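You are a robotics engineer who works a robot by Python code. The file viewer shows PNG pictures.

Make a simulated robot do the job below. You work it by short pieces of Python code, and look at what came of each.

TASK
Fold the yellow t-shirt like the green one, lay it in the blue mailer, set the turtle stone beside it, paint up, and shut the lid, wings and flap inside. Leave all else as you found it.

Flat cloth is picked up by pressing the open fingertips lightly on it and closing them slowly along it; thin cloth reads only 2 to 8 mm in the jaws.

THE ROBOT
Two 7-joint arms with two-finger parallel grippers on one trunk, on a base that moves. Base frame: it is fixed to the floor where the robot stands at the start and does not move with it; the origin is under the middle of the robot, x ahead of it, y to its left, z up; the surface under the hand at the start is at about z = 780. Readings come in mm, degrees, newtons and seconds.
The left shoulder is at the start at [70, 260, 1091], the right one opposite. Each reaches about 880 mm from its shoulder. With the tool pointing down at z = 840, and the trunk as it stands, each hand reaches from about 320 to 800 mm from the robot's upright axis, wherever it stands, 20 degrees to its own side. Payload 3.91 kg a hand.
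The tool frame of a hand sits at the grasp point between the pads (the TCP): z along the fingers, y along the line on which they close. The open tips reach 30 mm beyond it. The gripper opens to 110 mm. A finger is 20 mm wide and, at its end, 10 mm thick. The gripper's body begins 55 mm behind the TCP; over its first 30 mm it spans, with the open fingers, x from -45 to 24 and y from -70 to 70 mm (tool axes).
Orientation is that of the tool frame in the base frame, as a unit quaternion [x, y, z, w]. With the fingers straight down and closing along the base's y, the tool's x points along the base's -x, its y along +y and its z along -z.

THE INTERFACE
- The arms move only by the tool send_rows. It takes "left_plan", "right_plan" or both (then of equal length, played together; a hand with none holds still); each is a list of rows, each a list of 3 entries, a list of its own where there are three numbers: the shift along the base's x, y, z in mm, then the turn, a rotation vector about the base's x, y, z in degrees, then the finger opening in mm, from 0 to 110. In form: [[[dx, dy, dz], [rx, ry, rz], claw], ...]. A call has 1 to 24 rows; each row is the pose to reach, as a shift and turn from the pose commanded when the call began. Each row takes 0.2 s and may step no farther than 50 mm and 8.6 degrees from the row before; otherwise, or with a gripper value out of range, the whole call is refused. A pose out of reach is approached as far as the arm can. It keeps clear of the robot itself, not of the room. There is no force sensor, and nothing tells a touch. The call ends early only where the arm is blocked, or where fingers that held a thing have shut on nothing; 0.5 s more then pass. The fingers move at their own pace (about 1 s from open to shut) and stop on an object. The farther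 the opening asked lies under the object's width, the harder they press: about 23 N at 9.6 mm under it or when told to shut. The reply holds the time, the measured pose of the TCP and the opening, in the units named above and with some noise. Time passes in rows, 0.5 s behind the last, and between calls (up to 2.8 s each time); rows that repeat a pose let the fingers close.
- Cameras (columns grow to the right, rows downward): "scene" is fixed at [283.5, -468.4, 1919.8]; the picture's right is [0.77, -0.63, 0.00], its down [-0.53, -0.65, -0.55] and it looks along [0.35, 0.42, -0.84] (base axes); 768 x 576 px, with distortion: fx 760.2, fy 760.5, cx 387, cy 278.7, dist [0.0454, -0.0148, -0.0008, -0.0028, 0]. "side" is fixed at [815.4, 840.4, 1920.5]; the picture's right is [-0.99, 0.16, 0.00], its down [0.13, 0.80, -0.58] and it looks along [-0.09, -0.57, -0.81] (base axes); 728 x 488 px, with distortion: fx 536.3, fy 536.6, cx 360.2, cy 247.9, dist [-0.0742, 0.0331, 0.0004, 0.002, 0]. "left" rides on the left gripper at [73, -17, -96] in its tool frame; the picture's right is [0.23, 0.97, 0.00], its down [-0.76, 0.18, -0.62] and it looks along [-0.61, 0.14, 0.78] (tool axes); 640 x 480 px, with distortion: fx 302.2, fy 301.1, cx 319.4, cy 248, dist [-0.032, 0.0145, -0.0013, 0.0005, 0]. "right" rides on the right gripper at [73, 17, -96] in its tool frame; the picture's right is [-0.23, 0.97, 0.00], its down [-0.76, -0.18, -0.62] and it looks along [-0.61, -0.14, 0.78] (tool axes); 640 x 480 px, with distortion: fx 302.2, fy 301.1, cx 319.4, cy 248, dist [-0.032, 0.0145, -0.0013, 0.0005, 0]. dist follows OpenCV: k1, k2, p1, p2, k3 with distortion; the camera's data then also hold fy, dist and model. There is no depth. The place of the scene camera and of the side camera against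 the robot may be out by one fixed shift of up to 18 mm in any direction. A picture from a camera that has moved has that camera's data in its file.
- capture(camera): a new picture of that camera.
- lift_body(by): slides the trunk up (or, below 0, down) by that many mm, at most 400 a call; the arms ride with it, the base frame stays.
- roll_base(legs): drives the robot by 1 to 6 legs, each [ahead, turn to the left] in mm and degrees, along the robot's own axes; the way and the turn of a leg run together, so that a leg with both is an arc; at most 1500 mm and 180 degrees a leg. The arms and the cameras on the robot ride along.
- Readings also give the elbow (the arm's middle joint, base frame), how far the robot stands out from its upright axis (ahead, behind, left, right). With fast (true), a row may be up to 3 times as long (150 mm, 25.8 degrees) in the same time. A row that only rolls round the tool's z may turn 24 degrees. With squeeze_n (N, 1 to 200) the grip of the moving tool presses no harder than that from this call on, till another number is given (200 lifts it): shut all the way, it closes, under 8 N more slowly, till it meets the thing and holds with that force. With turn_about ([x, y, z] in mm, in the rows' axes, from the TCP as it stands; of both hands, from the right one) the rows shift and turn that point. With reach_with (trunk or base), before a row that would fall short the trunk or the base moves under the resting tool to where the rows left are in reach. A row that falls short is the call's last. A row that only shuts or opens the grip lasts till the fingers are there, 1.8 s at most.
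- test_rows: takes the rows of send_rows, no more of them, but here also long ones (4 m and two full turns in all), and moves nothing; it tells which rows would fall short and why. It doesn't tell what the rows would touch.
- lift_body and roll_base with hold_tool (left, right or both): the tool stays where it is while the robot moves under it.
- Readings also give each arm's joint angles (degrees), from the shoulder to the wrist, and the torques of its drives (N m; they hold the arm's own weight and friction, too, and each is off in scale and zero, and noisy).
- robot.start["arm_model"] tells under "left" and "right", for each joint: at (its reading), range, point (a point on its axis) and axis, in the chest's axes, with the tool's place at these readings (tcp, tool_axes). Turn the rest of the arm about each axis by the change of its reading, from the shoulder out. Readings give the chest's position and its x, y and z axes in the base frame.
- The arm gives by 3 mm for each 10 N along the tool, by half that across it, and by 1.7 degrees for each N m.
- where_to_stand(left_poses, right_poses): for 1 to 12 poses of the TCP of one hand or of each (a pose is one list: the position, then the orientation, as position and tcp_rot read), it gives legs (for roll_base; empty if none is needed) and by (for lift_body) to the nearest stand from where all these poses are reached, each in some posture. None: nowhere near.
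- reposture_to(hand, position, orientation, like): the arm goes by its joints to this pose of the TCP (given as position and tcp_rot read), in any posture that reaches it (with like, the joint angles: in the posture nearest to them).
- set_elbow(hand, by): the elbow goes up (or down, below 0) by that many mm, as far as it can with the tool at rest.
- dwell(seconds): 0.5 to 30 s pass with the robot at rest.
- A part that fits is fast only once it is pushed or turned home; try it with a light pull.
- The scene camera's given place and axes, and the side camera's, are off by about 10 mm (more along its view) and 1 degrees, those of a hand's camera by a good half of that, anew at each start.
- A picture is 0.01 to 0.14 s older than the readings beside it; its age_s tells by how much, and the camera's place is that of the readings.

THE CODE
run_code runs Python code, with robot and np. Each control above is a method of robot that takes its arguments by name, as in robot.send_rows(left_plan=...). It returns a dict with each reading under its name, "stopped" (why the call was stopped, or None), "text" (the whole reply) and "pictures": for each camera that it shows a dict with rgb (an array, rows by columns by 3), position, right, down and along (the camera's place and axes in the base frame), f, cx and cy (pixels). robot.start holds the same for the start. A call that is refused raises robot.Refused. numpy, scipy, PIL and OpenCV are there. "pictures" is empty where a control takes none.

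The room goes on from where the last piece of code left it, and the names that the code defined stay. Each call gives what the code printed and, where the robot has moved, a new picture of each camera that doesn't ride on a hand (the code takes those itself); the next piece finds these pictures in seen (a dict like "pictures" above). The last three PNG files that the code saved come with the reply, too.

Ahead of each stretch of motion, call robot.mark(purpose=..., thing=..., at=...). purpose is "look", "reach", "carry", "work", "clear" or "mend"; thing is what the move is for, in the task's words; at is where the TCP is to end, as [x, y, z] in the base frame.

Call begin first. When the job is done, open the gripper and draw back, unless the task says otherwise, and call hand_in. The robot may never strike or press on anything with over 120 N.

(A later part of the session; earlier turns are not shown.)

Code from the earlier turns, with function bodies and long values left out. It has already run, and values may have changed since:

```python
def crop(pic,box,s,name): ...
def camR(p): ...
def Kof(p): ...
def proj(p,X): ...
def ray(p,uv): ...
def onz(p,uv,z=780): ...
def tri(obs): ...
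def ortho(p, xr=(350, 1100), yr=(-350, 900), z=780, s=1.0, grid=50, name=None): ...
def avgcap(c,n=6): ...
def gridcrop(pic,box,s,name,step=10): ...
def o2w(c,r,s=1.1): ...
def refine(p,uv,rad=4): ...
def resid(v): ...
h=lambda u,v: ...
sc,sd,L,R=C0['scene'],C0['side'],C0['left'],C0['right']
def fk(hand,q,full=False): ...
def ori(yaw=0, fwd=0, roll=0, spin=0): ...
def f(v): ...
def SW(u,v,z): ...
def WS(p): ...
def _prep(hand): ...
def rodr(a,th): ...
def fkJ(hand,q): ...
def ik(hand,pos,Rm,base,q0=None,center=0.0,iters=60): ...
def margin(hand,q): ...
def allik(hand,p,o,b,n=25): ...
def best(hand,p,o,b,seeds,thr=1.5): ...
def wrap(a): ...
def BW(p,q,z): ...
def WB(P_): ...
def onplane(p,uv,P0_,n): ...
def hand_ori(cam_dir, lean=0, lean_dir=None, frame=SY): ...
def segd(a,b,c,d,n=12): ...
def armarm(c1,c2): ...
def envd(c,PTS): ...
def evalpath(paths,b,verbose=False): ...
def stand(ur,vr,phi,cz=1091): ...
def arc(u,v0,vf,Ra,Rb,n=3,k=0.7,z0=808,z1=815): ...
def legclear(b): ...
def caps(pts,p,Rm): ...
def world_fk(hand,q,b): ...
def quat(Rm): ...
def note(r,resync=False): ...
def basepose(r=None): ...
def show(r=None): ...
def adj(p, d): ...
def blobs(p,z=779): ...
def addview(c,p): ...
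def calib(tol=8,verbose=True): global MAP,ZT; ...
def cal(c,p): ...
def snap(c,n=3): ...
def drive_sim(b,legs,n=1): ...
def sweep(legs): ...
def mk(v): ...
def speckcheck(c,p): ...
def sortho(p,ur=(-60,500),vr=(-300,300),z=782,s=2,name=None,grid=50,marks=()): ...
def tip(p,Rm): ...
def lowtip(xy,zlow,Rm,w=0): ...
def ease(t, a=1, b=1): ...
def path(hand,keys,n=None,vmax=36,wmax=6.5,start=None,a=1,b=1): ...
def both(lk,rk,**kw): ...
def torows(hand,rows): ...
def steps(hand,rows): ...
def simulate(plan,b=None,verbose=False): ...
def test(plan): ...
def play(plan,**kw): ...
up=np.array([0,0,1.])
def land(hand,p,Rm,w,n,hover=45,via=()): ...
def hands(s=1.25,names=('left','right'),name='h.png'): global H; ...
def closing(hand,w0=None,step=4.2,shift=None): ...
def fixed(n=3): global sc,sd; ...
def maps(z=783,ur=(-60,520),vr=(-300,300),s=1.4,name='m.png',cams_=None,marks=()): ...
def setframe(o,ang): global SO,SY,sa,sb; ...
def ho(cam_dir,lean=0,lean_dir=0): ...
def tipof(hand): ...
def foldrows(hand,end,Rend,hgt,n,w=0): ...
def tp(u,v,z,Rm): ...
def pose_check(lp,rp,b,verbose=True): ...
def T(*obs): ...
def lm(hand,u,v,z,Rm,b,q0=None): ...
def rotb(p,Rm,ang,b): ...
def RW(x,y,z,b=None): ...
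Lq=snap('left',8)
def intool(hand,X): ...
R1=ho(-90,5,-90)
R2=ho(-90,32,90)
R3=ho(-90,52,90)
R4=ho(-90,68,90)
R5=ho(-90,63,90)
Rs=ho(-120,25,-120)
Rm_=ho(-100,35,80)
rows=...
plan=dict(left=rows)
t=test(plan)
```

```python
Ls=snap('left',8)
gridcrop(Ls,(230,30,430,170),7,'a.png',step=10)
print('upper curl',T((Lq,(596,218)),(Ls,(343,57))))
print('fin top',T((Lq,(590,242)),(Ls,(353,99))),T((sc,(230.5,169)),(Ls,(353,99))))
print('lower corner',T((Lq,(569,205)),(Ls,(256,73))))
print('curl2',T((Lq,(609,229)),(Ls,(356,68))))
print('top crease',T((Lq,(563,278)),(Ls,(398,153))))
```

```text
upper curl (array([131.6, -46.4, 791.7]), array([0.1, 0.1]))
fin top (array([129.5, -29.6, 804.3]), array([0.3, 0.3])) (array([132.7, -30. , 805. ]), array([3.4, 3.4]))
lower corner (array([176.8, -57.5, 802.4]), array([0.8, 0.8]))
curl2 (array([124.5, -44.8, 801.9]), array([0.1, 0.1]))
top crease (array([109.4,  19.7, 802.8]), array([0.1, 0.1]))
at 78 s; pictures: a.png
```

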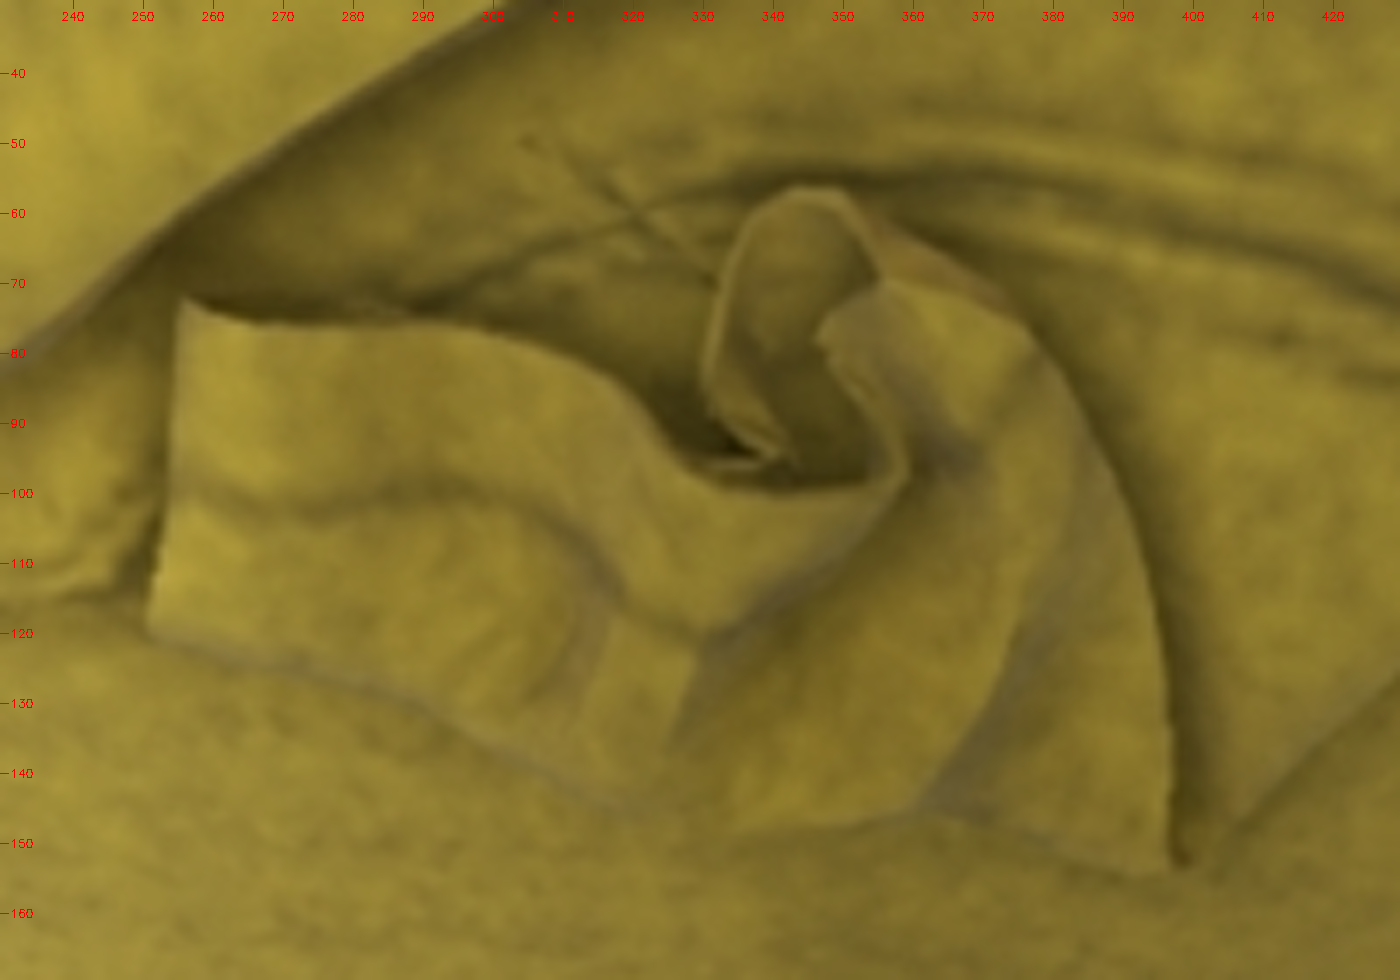

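```python
Rs=ho(-118,40,-118); ps=tp(128,-39,797,Rs)
rows=path('left',[(ps-Rs[:,2]*22+up*8,Rs,36),(ps,Rs,36)],10)
plan=dict(left=rows); print(simulate(plan)); t=test(plan); print(t)
if 'every row' in t:
    play(plan); hands(names=('left',),s=2)
    Lt=snap('left',5); gridcrop(Lt,(230,150,430,290),7,'a.png',step=10)
```

```text
{'left': {'n': 10, 'step': [11.1, 2.5], 'margin': 6, 'j7': (-62, -58), 'lid': 163, 'shelf': 0}, 'aa': 155}
every row is in reach
t 81.0 stopped None base [ 298.1  548.1  -39.  1092.8]
left [679.  440.9 820.2] dev [-0.3 -0.2  0.2] [-0.   0.1 -0.1] w 34.4 q [ 112.  -15. -130.  120.  -74.   22.  -58.] elb [704.0, 397.0, 1208.0] tq [17.81, 3.07, 3.73, 0.06, -1.09, 0.31, -0.29]
right [439.4  86.1 934.4] dev [-0.3 -0.6 -0.2] [0. 0. 0.] w 37.2 q [ 126.   42. -116.  134.  -71.   18.   80.] elb [240.0, -35.0, 1260.0] tq [19.3, -3.67, 6.91, -2.61, 0.07, 0.07, 0.14]
at 81 s; pictures: scene, side, h.png, a.png
```

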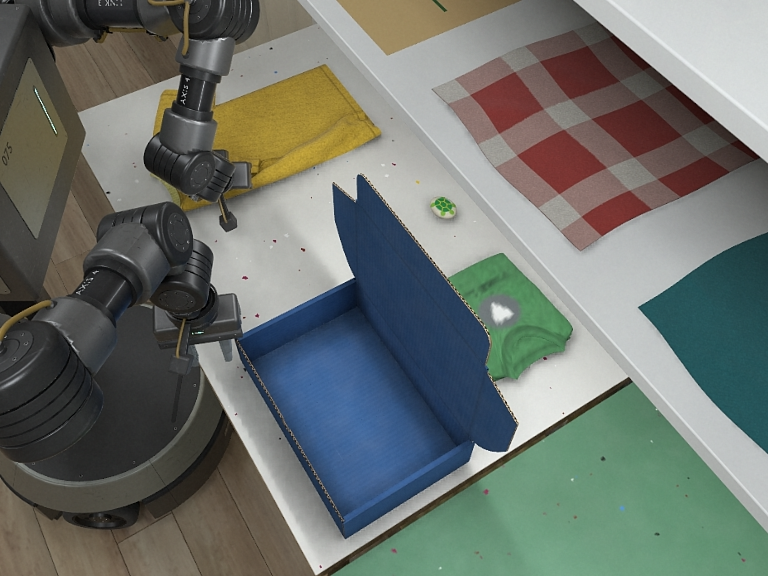

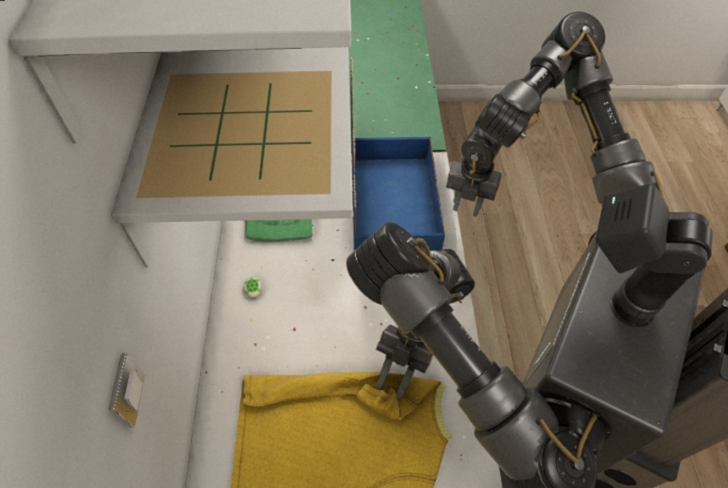

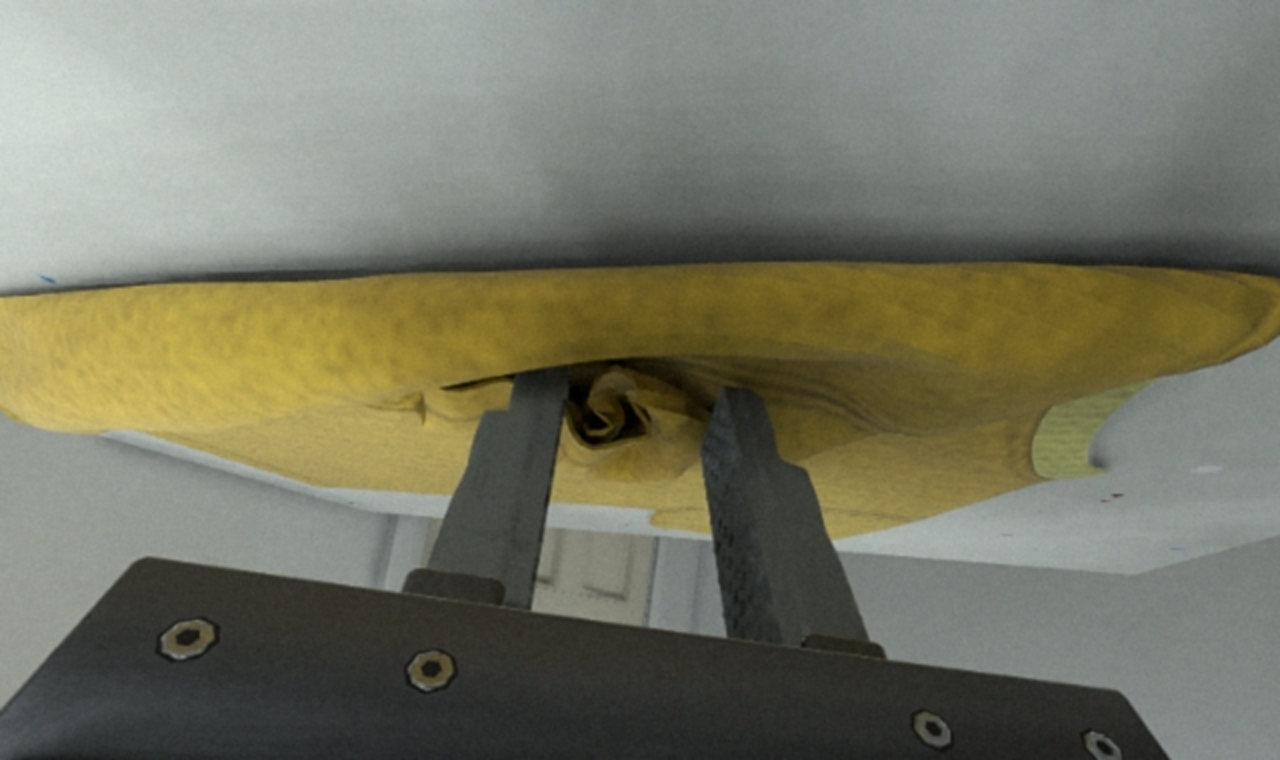

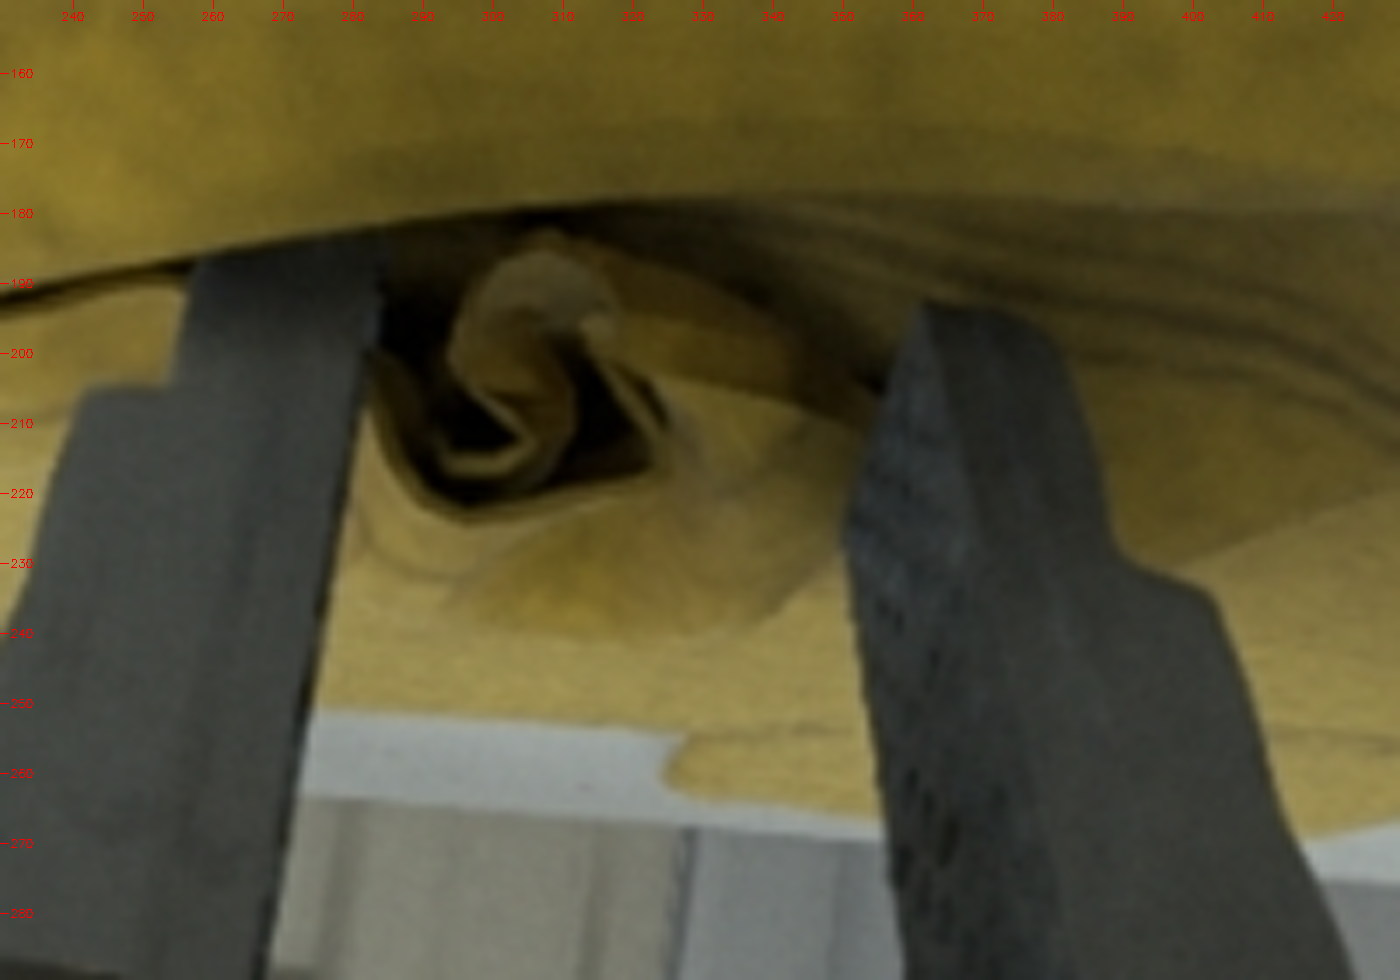

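```python
def ok(plan,lid=20,shelf=20,aa=15,mg=0):
    s=simulate(plan); print(s)
    good=all(s[h_]['lid']>=lid and s[h_]['shelf']>=shelf and s[h_]['margin']>=mg and s[h_]['step'][0]<50 and s[h_]['step'][1]<8.55 for h_ in plan) and s['aa']>=aa
    if good:
        t=test(plan); good='every row' in t
        if not good: print(t)
    if not good: print('NOT RUN')
    return good
rows=[(ps,Rs,w) for w in (30,25,20,15,10,5,0,0)]
Ra=ho(-116,15,-116); Rb=ho(-114,15,66); Rc=ho(-112,42,68)
rows2=path('left',[(tp(126,-48,815,Ra),Ra,0),(tp(121,-75,855,Rb),Rb,0),(tp(116,-100,908,Rc),Rc,0)],16,start=rows[-1])
plan=dict(left=rows+rows2); s=simulate(dict(left=rows2),verbose=True); print(s)
```

```text
left [680. 441. 822.] [ 113.  -13. -129.  121.  -72.   21.  -58.] 0.0 [ 713.  406. 1216.]
left [681. 441. 826.] [ 114.  -10. -128.  124.  -70.   19.  -57.] 0.0 [ 727.  420. 1225.]
left [682. 441. 830.] [ 115.   -6. -127.  126.  -68.   16.  -57.] 0.0 [ 744.  437. 1234.]
left [682. 442. 835.] [ 116.   -2. -125.  128.  -66.   14.  -57.] 0.0 [ 762.  459. 1242.]
left [683. 442. 841.] [ 117.    3. -124.  131.  -64.   11.  -58.] 0.0 [ 782.  484. 1247.]
left [683. 441. 848.] [ 117.    9. -122.  134.  -62.    8.  -59.] 0.0 [ 802.  513. 1250.]
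left [683. 439. 855.] [ 117.   14. -120.  136.  -61.    6.  -60.] 0.0 [ 822.  544. 1250.]
left [683. 436. 864.] [ 117.   20. -118.  137.  -59.    4.  -63.] 0.0 [ 839.  577. 1245.]
left [683. 433. 873.] [ 116.   26. -116.  138.  -57.    3.  -65.] 0.0 [ 854.  610. 1237.]
left [683. 429. 882.] [ 115.   31. -113.  139.  -55.    2.  -68.] 0.0 [ 866.  643. 1226.]
left [682. 426. 891.] [ 114.   36. -111.  140.  -53.    1.  -71.] 0.0 [ 875.  674. 1213.]
left [682. 424. 900.] [ 112.   41. -109.  141.  -50.    0.  -74.] 0.0 [ 880.  701. 1199.]
left [681. 421. 909.] [ 110.   45. -107.  141.  -48.    0.  -76.] 0.0 [ 884.  725. 1185.]
left [681. 419. 918.] [ 109.   48. -105.  142.  -45.    0.  -78.] 0.0 [ 885.  745. 1173.]
left [680. 417. 925.] [ 107.   51. -103.  142.  -43.    0.  -80.] 0.0 [ 885.  761. 1162.]
left [680. 415. 930.] [ 105.   53. -102.  142.  -42.    0.  -81.] 0.0 [ 885.  773. 1153.]
{'left': {'n': 16, 'step': [9.8, 6.4], 'margin': 2, 'j7': (-81, -56), 'lid': 170, 'shelf': 11}, 'aa': 178}
at 81 s; pictures: none, as the robot has not moved
```

```python
Ra=ho(-118,8,-118); Rb=ho(-119,18,61); Rc=ho(-122,40,56)
rows2=path('left',[(tp(130,-38,801,Ra),Ra,0),(tp(124,-68,850,Rb),Rb,0),(tp(118,-98,906,Rc),Rc,0)],16,start=rows[-1])
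plan=dict(left=rows+rows2)
if ok(plan,shelf=15):
    play(plan); hands(names=('left',),s=2); maps(z=785); gridcrop(sc,(140,70,390,235),6,'a.png',step=20)
```

```text
{'left': {'n': 24, 'step': [14.9, 6.3], 'margin': 4, 'j7': (-91, -57), 'lid': 168, 'shelf': 14}, 'aa': 168}
NOT RUN
at 81 s; pictures: none, as the robot has not moved
```

```python
rows2=path('left',[(tp(124,-26,801,Ra),Ra,0),(tp(122,-62,850,Rb),Rb,0),(tp(118,-98,906,Rc),Rc,0)],16,start=rows[-1])
plan=dict(left=rows+rows2)
if ok(plan,shelf=15):
    play(plan); hands(names=('left',),s=2); maps(z=785); gridcrop(sc,(140,70,390,235),6,'a.png',step=20)
```

```text
{'left': {'n': 24, 'step': [15.8, 6.3], 'margin': 3, 'j7': (-91, -55), 'lid': 168, 'shelf': 14}, 'aa': 168}
NOT RUN
at 81 s; pictures: none, as the robot has not moved
```

```python
rows2=path('left',[(tp(128,-35,801,Ra),Ra,0),(tp(123,-65,850,Rb),Rb,0),(tp(118,-98,906,Rc),Rc,0)],16,start=rows[-1])
plan=dict(left=rows+rows2)
if ok(plan,shelf=12):
    play(plan); hands(names=('left',),s=2); maps(z=785); gridcrop(sc,(140,70,390,235),6,'a.png',step=20)
```

```text
{'left': {'n': 24, 'step': [14.9, 6.3], 'margin': 4, 'j7': (-91, -56), 'lid': 168, 'shelf': 14}, 'aa': 168}
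t 106.4 stopped None base [ 298.2  548.3  -39.  1092. ]
left [684.5 413.9 929.4] dev [-0.3  0.   0.4] [-0.1 -0.1 -0. ] w 1.9 q [ 113.   50. -113.  136.  -36.   12.  -92.] elb [880.0, 758.0, 1186.0] tq [16.55, -3.61, 7.73, -0.48, 1.33, -0.05, -0.26]
right [439.5  86.3 934.5] dev [-0.2 -0.4 -0.1] [0. 0. 0.] w 37.2 q [ 126.   42. -116.  134.  -71.   19.   80.] elb [240.0, -35.0, 1259.0] tq [18.75, -4.31, 7.35, -2.94, -0.05, 0.04, 0.15]
at 107 s; pictures: scene, side, h.png, m.png, a.png
```

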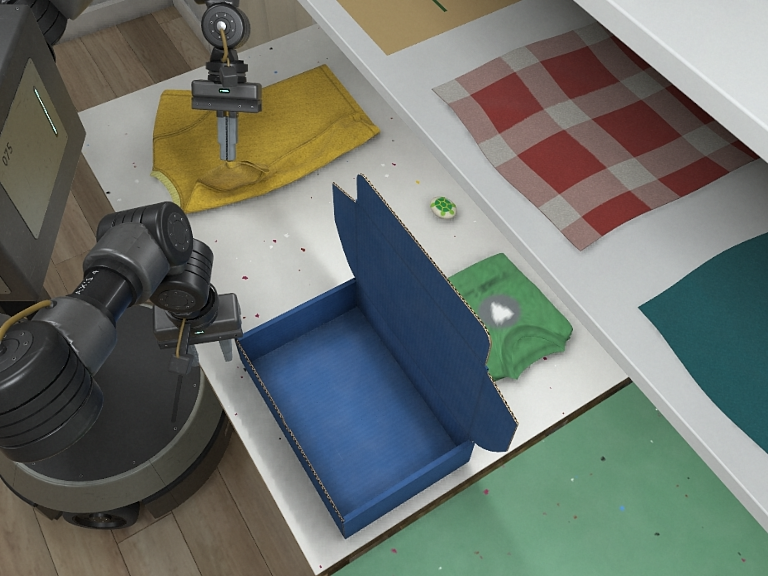

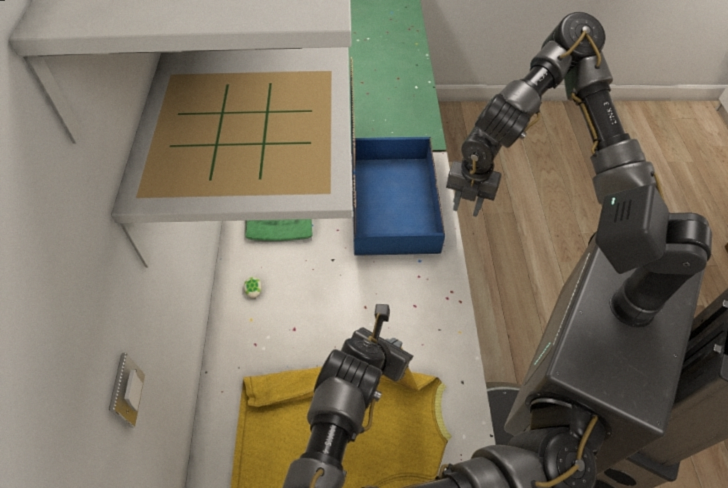

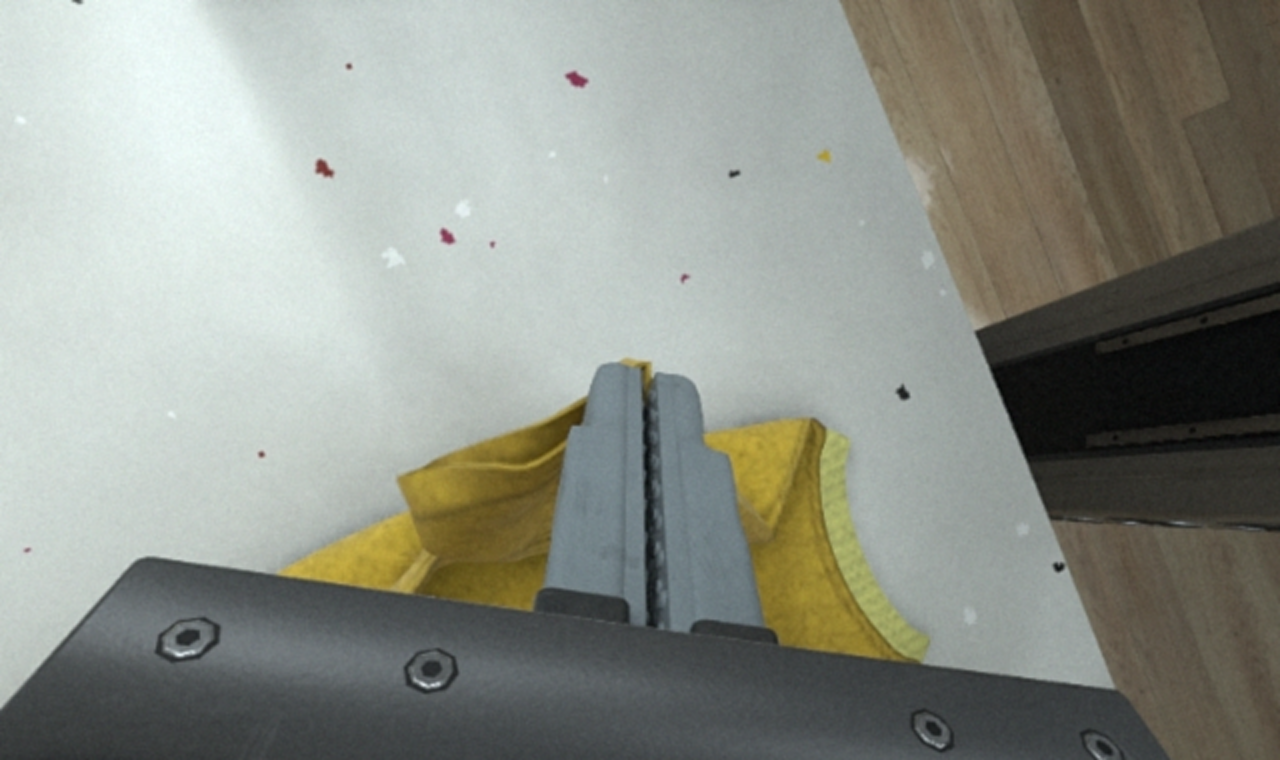

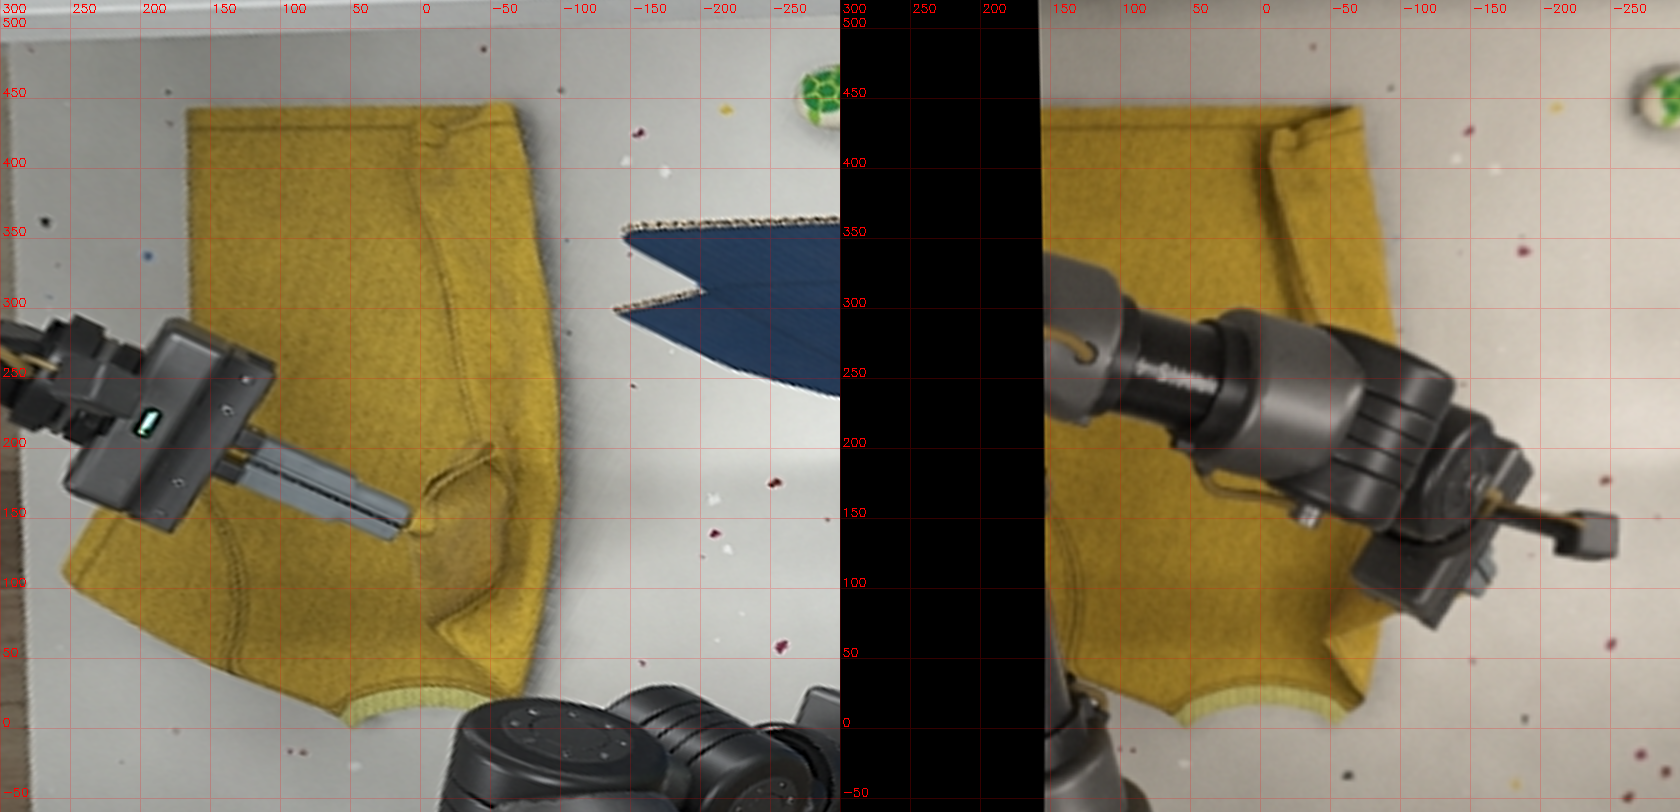

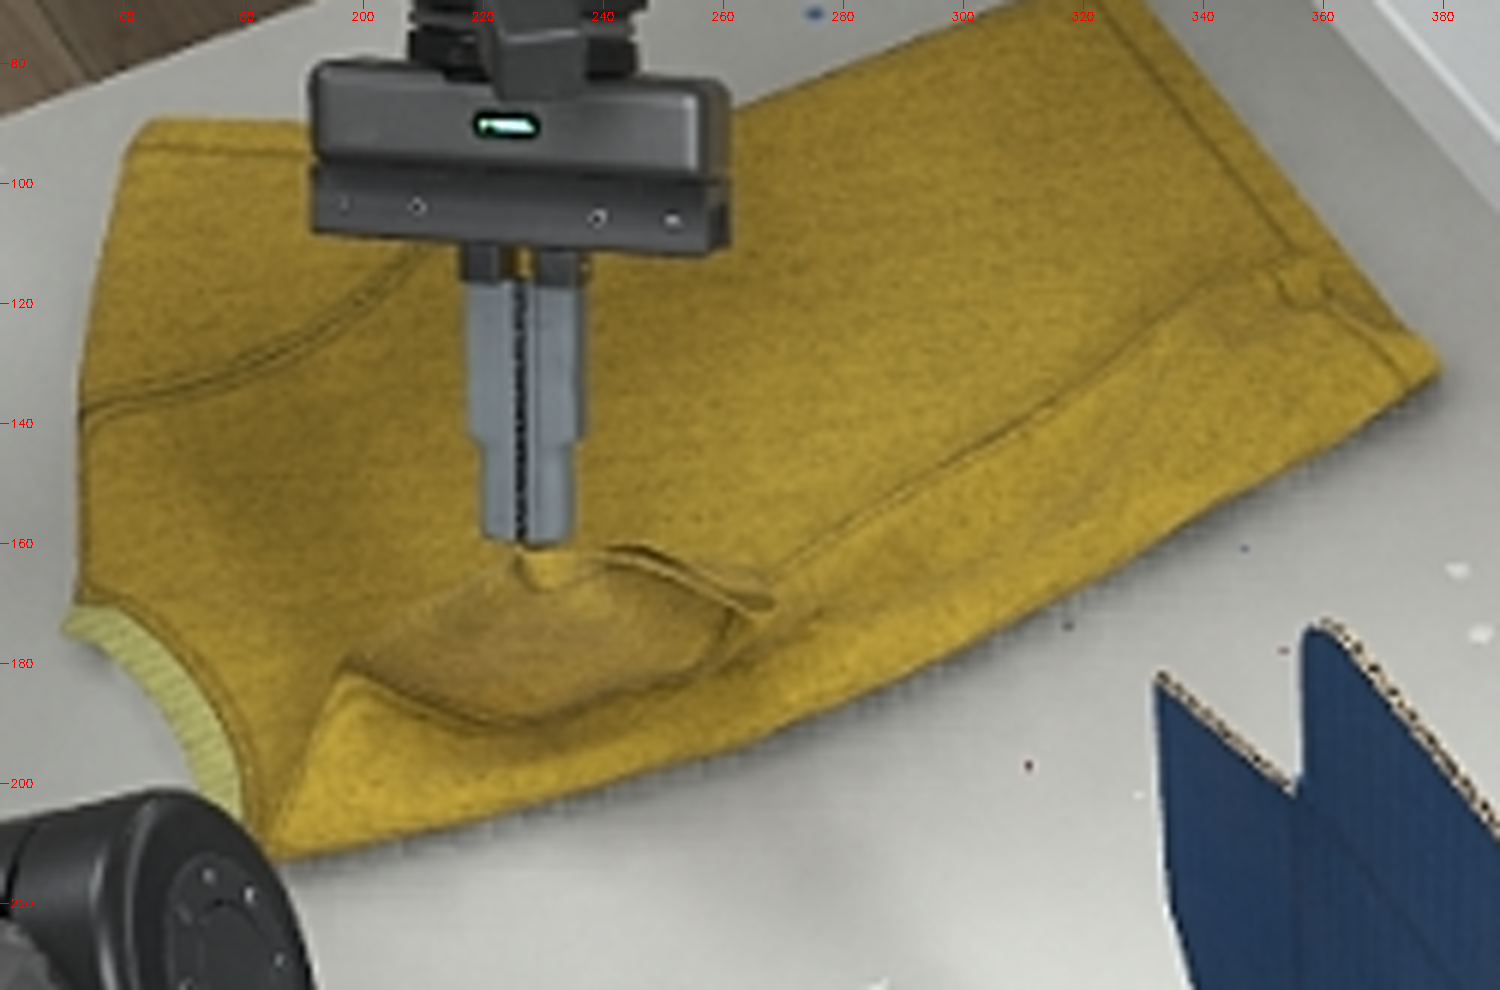

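```python
Rd=ho(-122,55,58); Re=ho(-122,68,58)
rows=path('left',[(tp(116,-30,892,ho(-122,48,57)),ho(-122,48,57),0),(tp(115,22,852,ho(-122,60,58)),ho(-122,60,58),0),(tp(114,48,812,Re),Re,0)],13)
plan=dict(left=rows)
if ok(plan):
    play(plan); hands(names=('left',),s=2); maps(z=786); gridcrop(sc,(140,70,390,235),6,'a.png',step=20)
```

```text
{'left': {'n': 13, 'step': [19.3, 3.2], 'margin': 4, 'j7': (-138, -92), 'lid': 257, 'shelf': 194}, 'aa': 347}
t 110.0 stopped None base [ 298.2  548.3  -39.  1092.3]
left [709.4 565.5 823.2] dev [ 0.1 -0.  -0. ] [-0.1 -0.1  0. ] w 1.9 q [  89.   83. -127.  127.  -17.   34. -139.] elb [807.0, 950.0, 1073.0] tq [7.83, -0.31, 6.67, 3.13, 1.14, 0.78, -0.24]
right [439.5  86.4 934.5] dev [-0.2 -0.3 -0.1] [0. 0. 0.] w 37.2 q [ 126.   42. -116.  134.  -71.   19.   80.] elb [240.0, -35.0, 1259.0] tq [18.15, -3.82, 7.34, -2.92, 0.02, 0.05, 0.04]
at 111 s; pictures: scene, side, h.png, m.png, a.png
```

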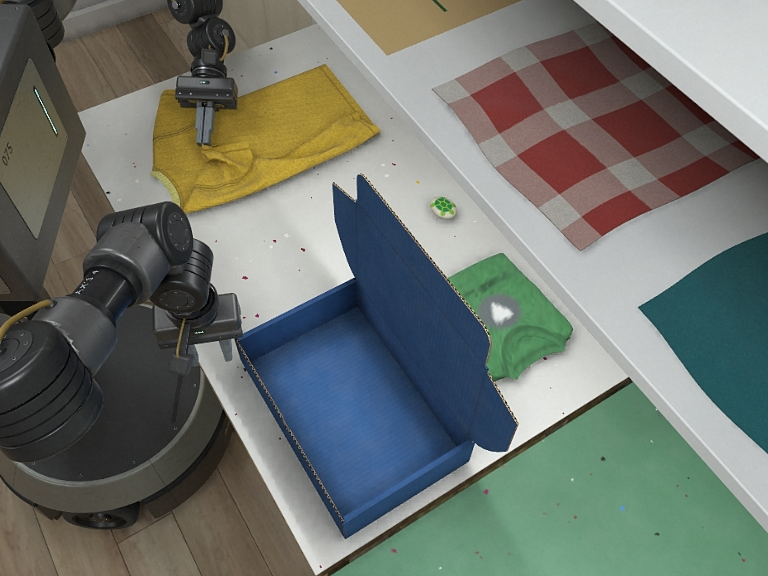

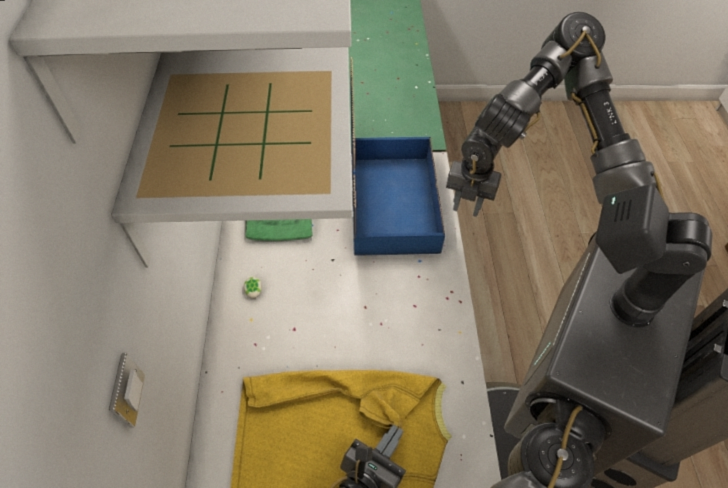

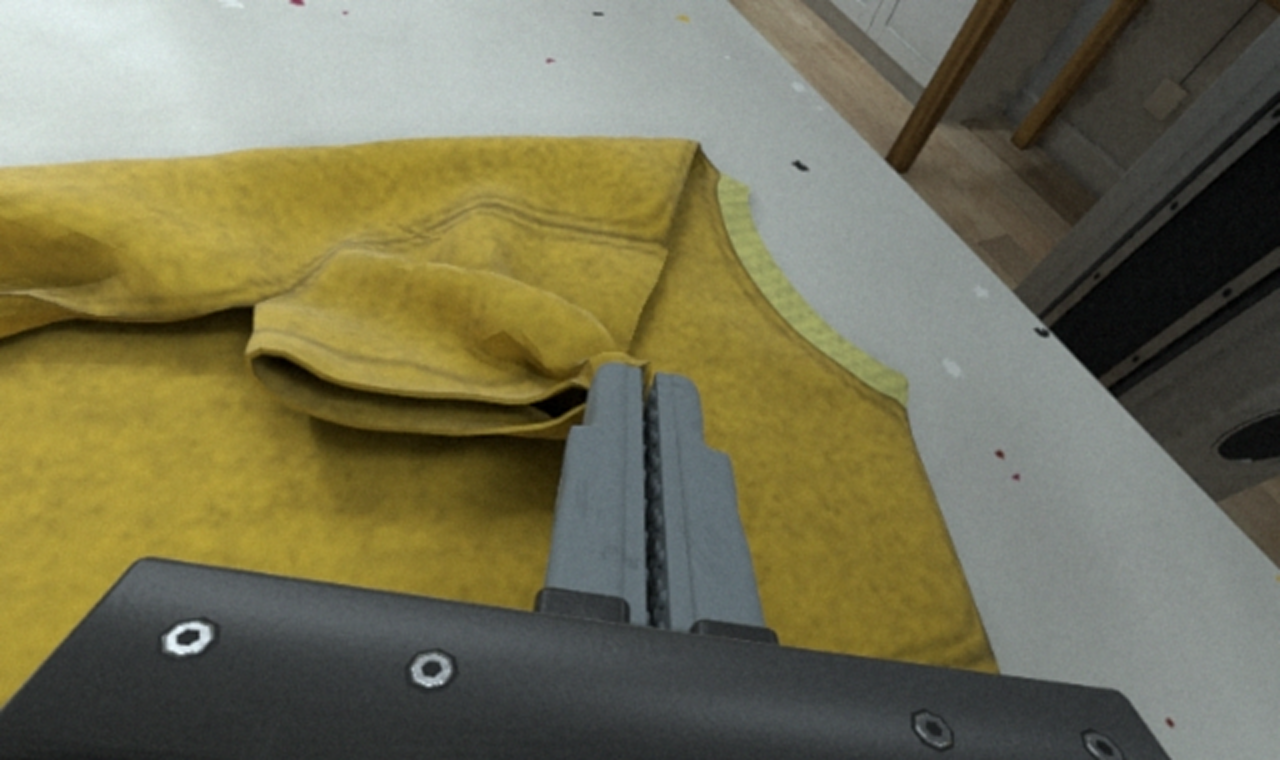

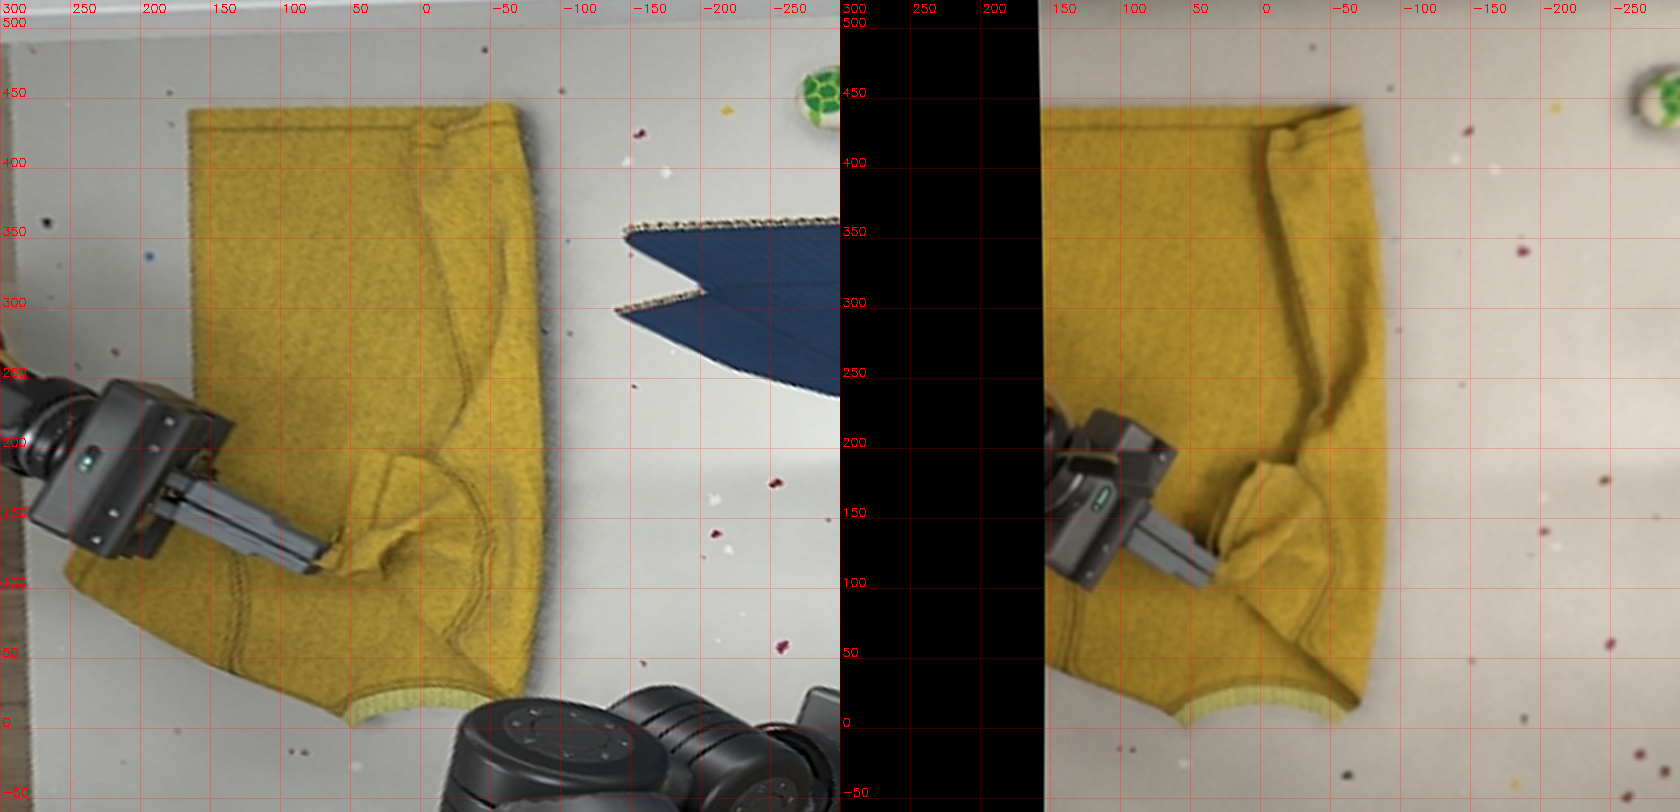

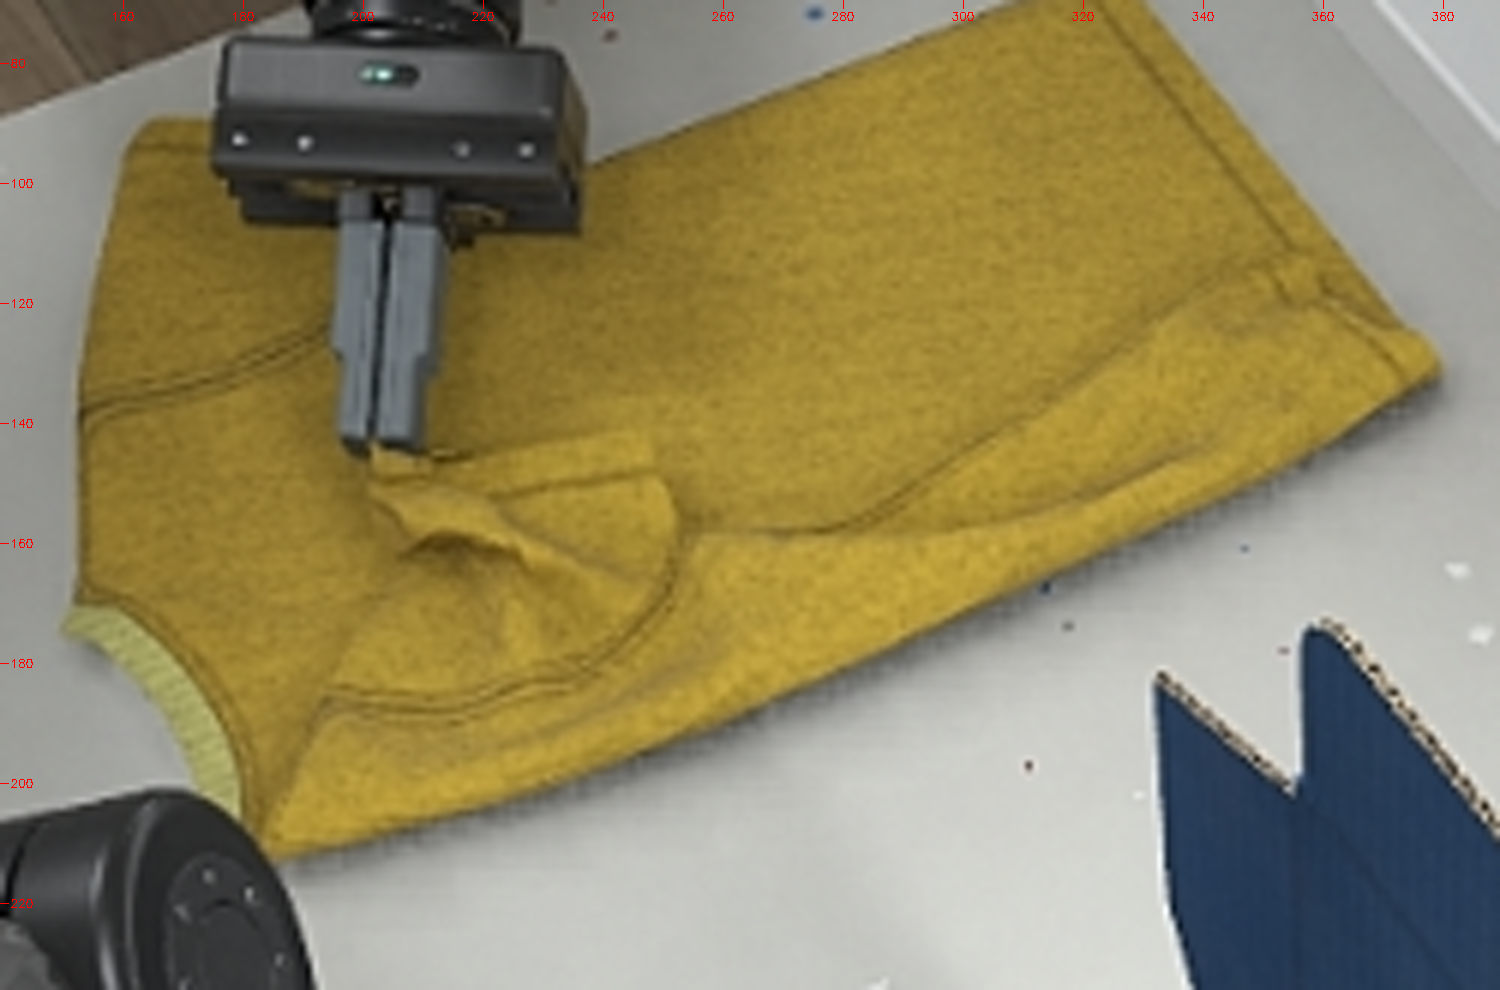

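```python
Rr_=ho(-122,63,58)
rel=[(tp(112,52,805,ho(-122,66,58)),ho(-122,66,58),0),(tp(110,55,799,Rr_),Rr_,0),(tp(110,55,798,Rr_),Rr_,10),(tp(111,57,798,Rr_),Rr_,20),(tp(113,61,799,Rr_),Rr_,28)]
Rp=ho(-122,55,58)
def contact_pose(u,v,z,Rm):
    # the low edge of the fingertips at (u,v,z)
    sgn=-np.sign(Rm[2,0]) if abs(Rm[2,0])>0.02 else 0
    return tip(SW(u,v,z)-sgn*9*Rm[:,0],Rm)
cd=np.array([0.85,-0.53]); ci=np.array([-0.53,-0.85]); c0=np.array([113,259.])
g=c0+cd*29+ci*15; print(g)
pp=contact_pose(*g,780.5,Rp)
app=path('left',[(tp(120,95,822,Rr_),Rr_,30),(pp+up*35,Rp,30),(pp+up*7,Rp,30)],13,start=rel[-1],a=0.6,b=0.6)+[(pp+up*2.5,Rp,30),(pp,Rp,30)]
plan=dict(left=rel+app); print(simulate(plan))
for Rend in (ho(-58,42,-58),ho(-75,42,-75),ho(-90,42,-90),ho(-90,35,-90)):
    print(evalpath({'left':[(tp(126,-42,822,Rend),Rend)]},basepose(),True))
```

```text
[129.7 230.9]
{'left': {'n': 20, 'step': [23.1, 3.0], 'margin': 15, 'j7': (-164, -139), 'lid': 417, 'shelf': 404}, 'aa': 416}
left [696. 435. 844.] [ 111.    2. -132.  103.  -68.   50.  -33.] 0.1 [ 791.  471. 1207.]
{'left': [15], 'left_env': (104, 57)}
left [691. 434. 844.] [ 113.   -5. -133.  105.  -69.   46.  -43.] 0.1 [ 755.  439. 1217.]
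{'left': [14], 'left_env': (100, 25)}
left [685. 434. 844.] [ 114.  -10. -133.  109.  -71.   41.  -50.] 0.1 [ 727.  420. 1223.]
{'left': [13], 'left_env': (111, 12)}
left [686. 437. 847.] [ 115.   -5. -129.  114.  -68.   35.  -46.] 0.0 [ 752.  445. 1235.]
{'left': [16], 'left_env': (130, 16)}
at 111 s; pictures: none, as the robot has not moved
```

```python
if ok(plan):
    robot.mark(purpose='reach',thing='yellow t-shirt',at=pp.tolist())
    play(plan); hands(names=('left',),s=2); maps(z=786)
```

```text
{'left': {'n': 20, 'step': [23.1, 3.0], 'margin': 15, 'j7': (-164, -139), 'lid': 417, 'shelf': 404}, 'aa': 416}
t 115.2 stopped None base [ 297.5  548.2  -39.  1092.3]
left [748.3 737.1 806.9] dev [-0.2 -0.1  1.8] [-0.2  0.2  0.2] w 29.4 q [  88.  103. -112.  118.  -56.   44. -166.] elb [707.0, 1034.0, 1083.0] tq [0.69, 1.01, 5.6, 0.72, -0.06, -0.53, -0.28]
right [438.9  86.2 934.3] dev [-0.8 -0.5 -0.3] [ 0.1 -0.2 -0. ] w 37.2 q [ 126.   42. -116.  134.  -71.   19.   80.] elb [240.0, -35.0, 1259.0] tq [18.75, -3.98, 8.01, -2.53, -0.03, 0.07, 0.06]
at 115 s; pictures: scene, side, h.png, m.png
```

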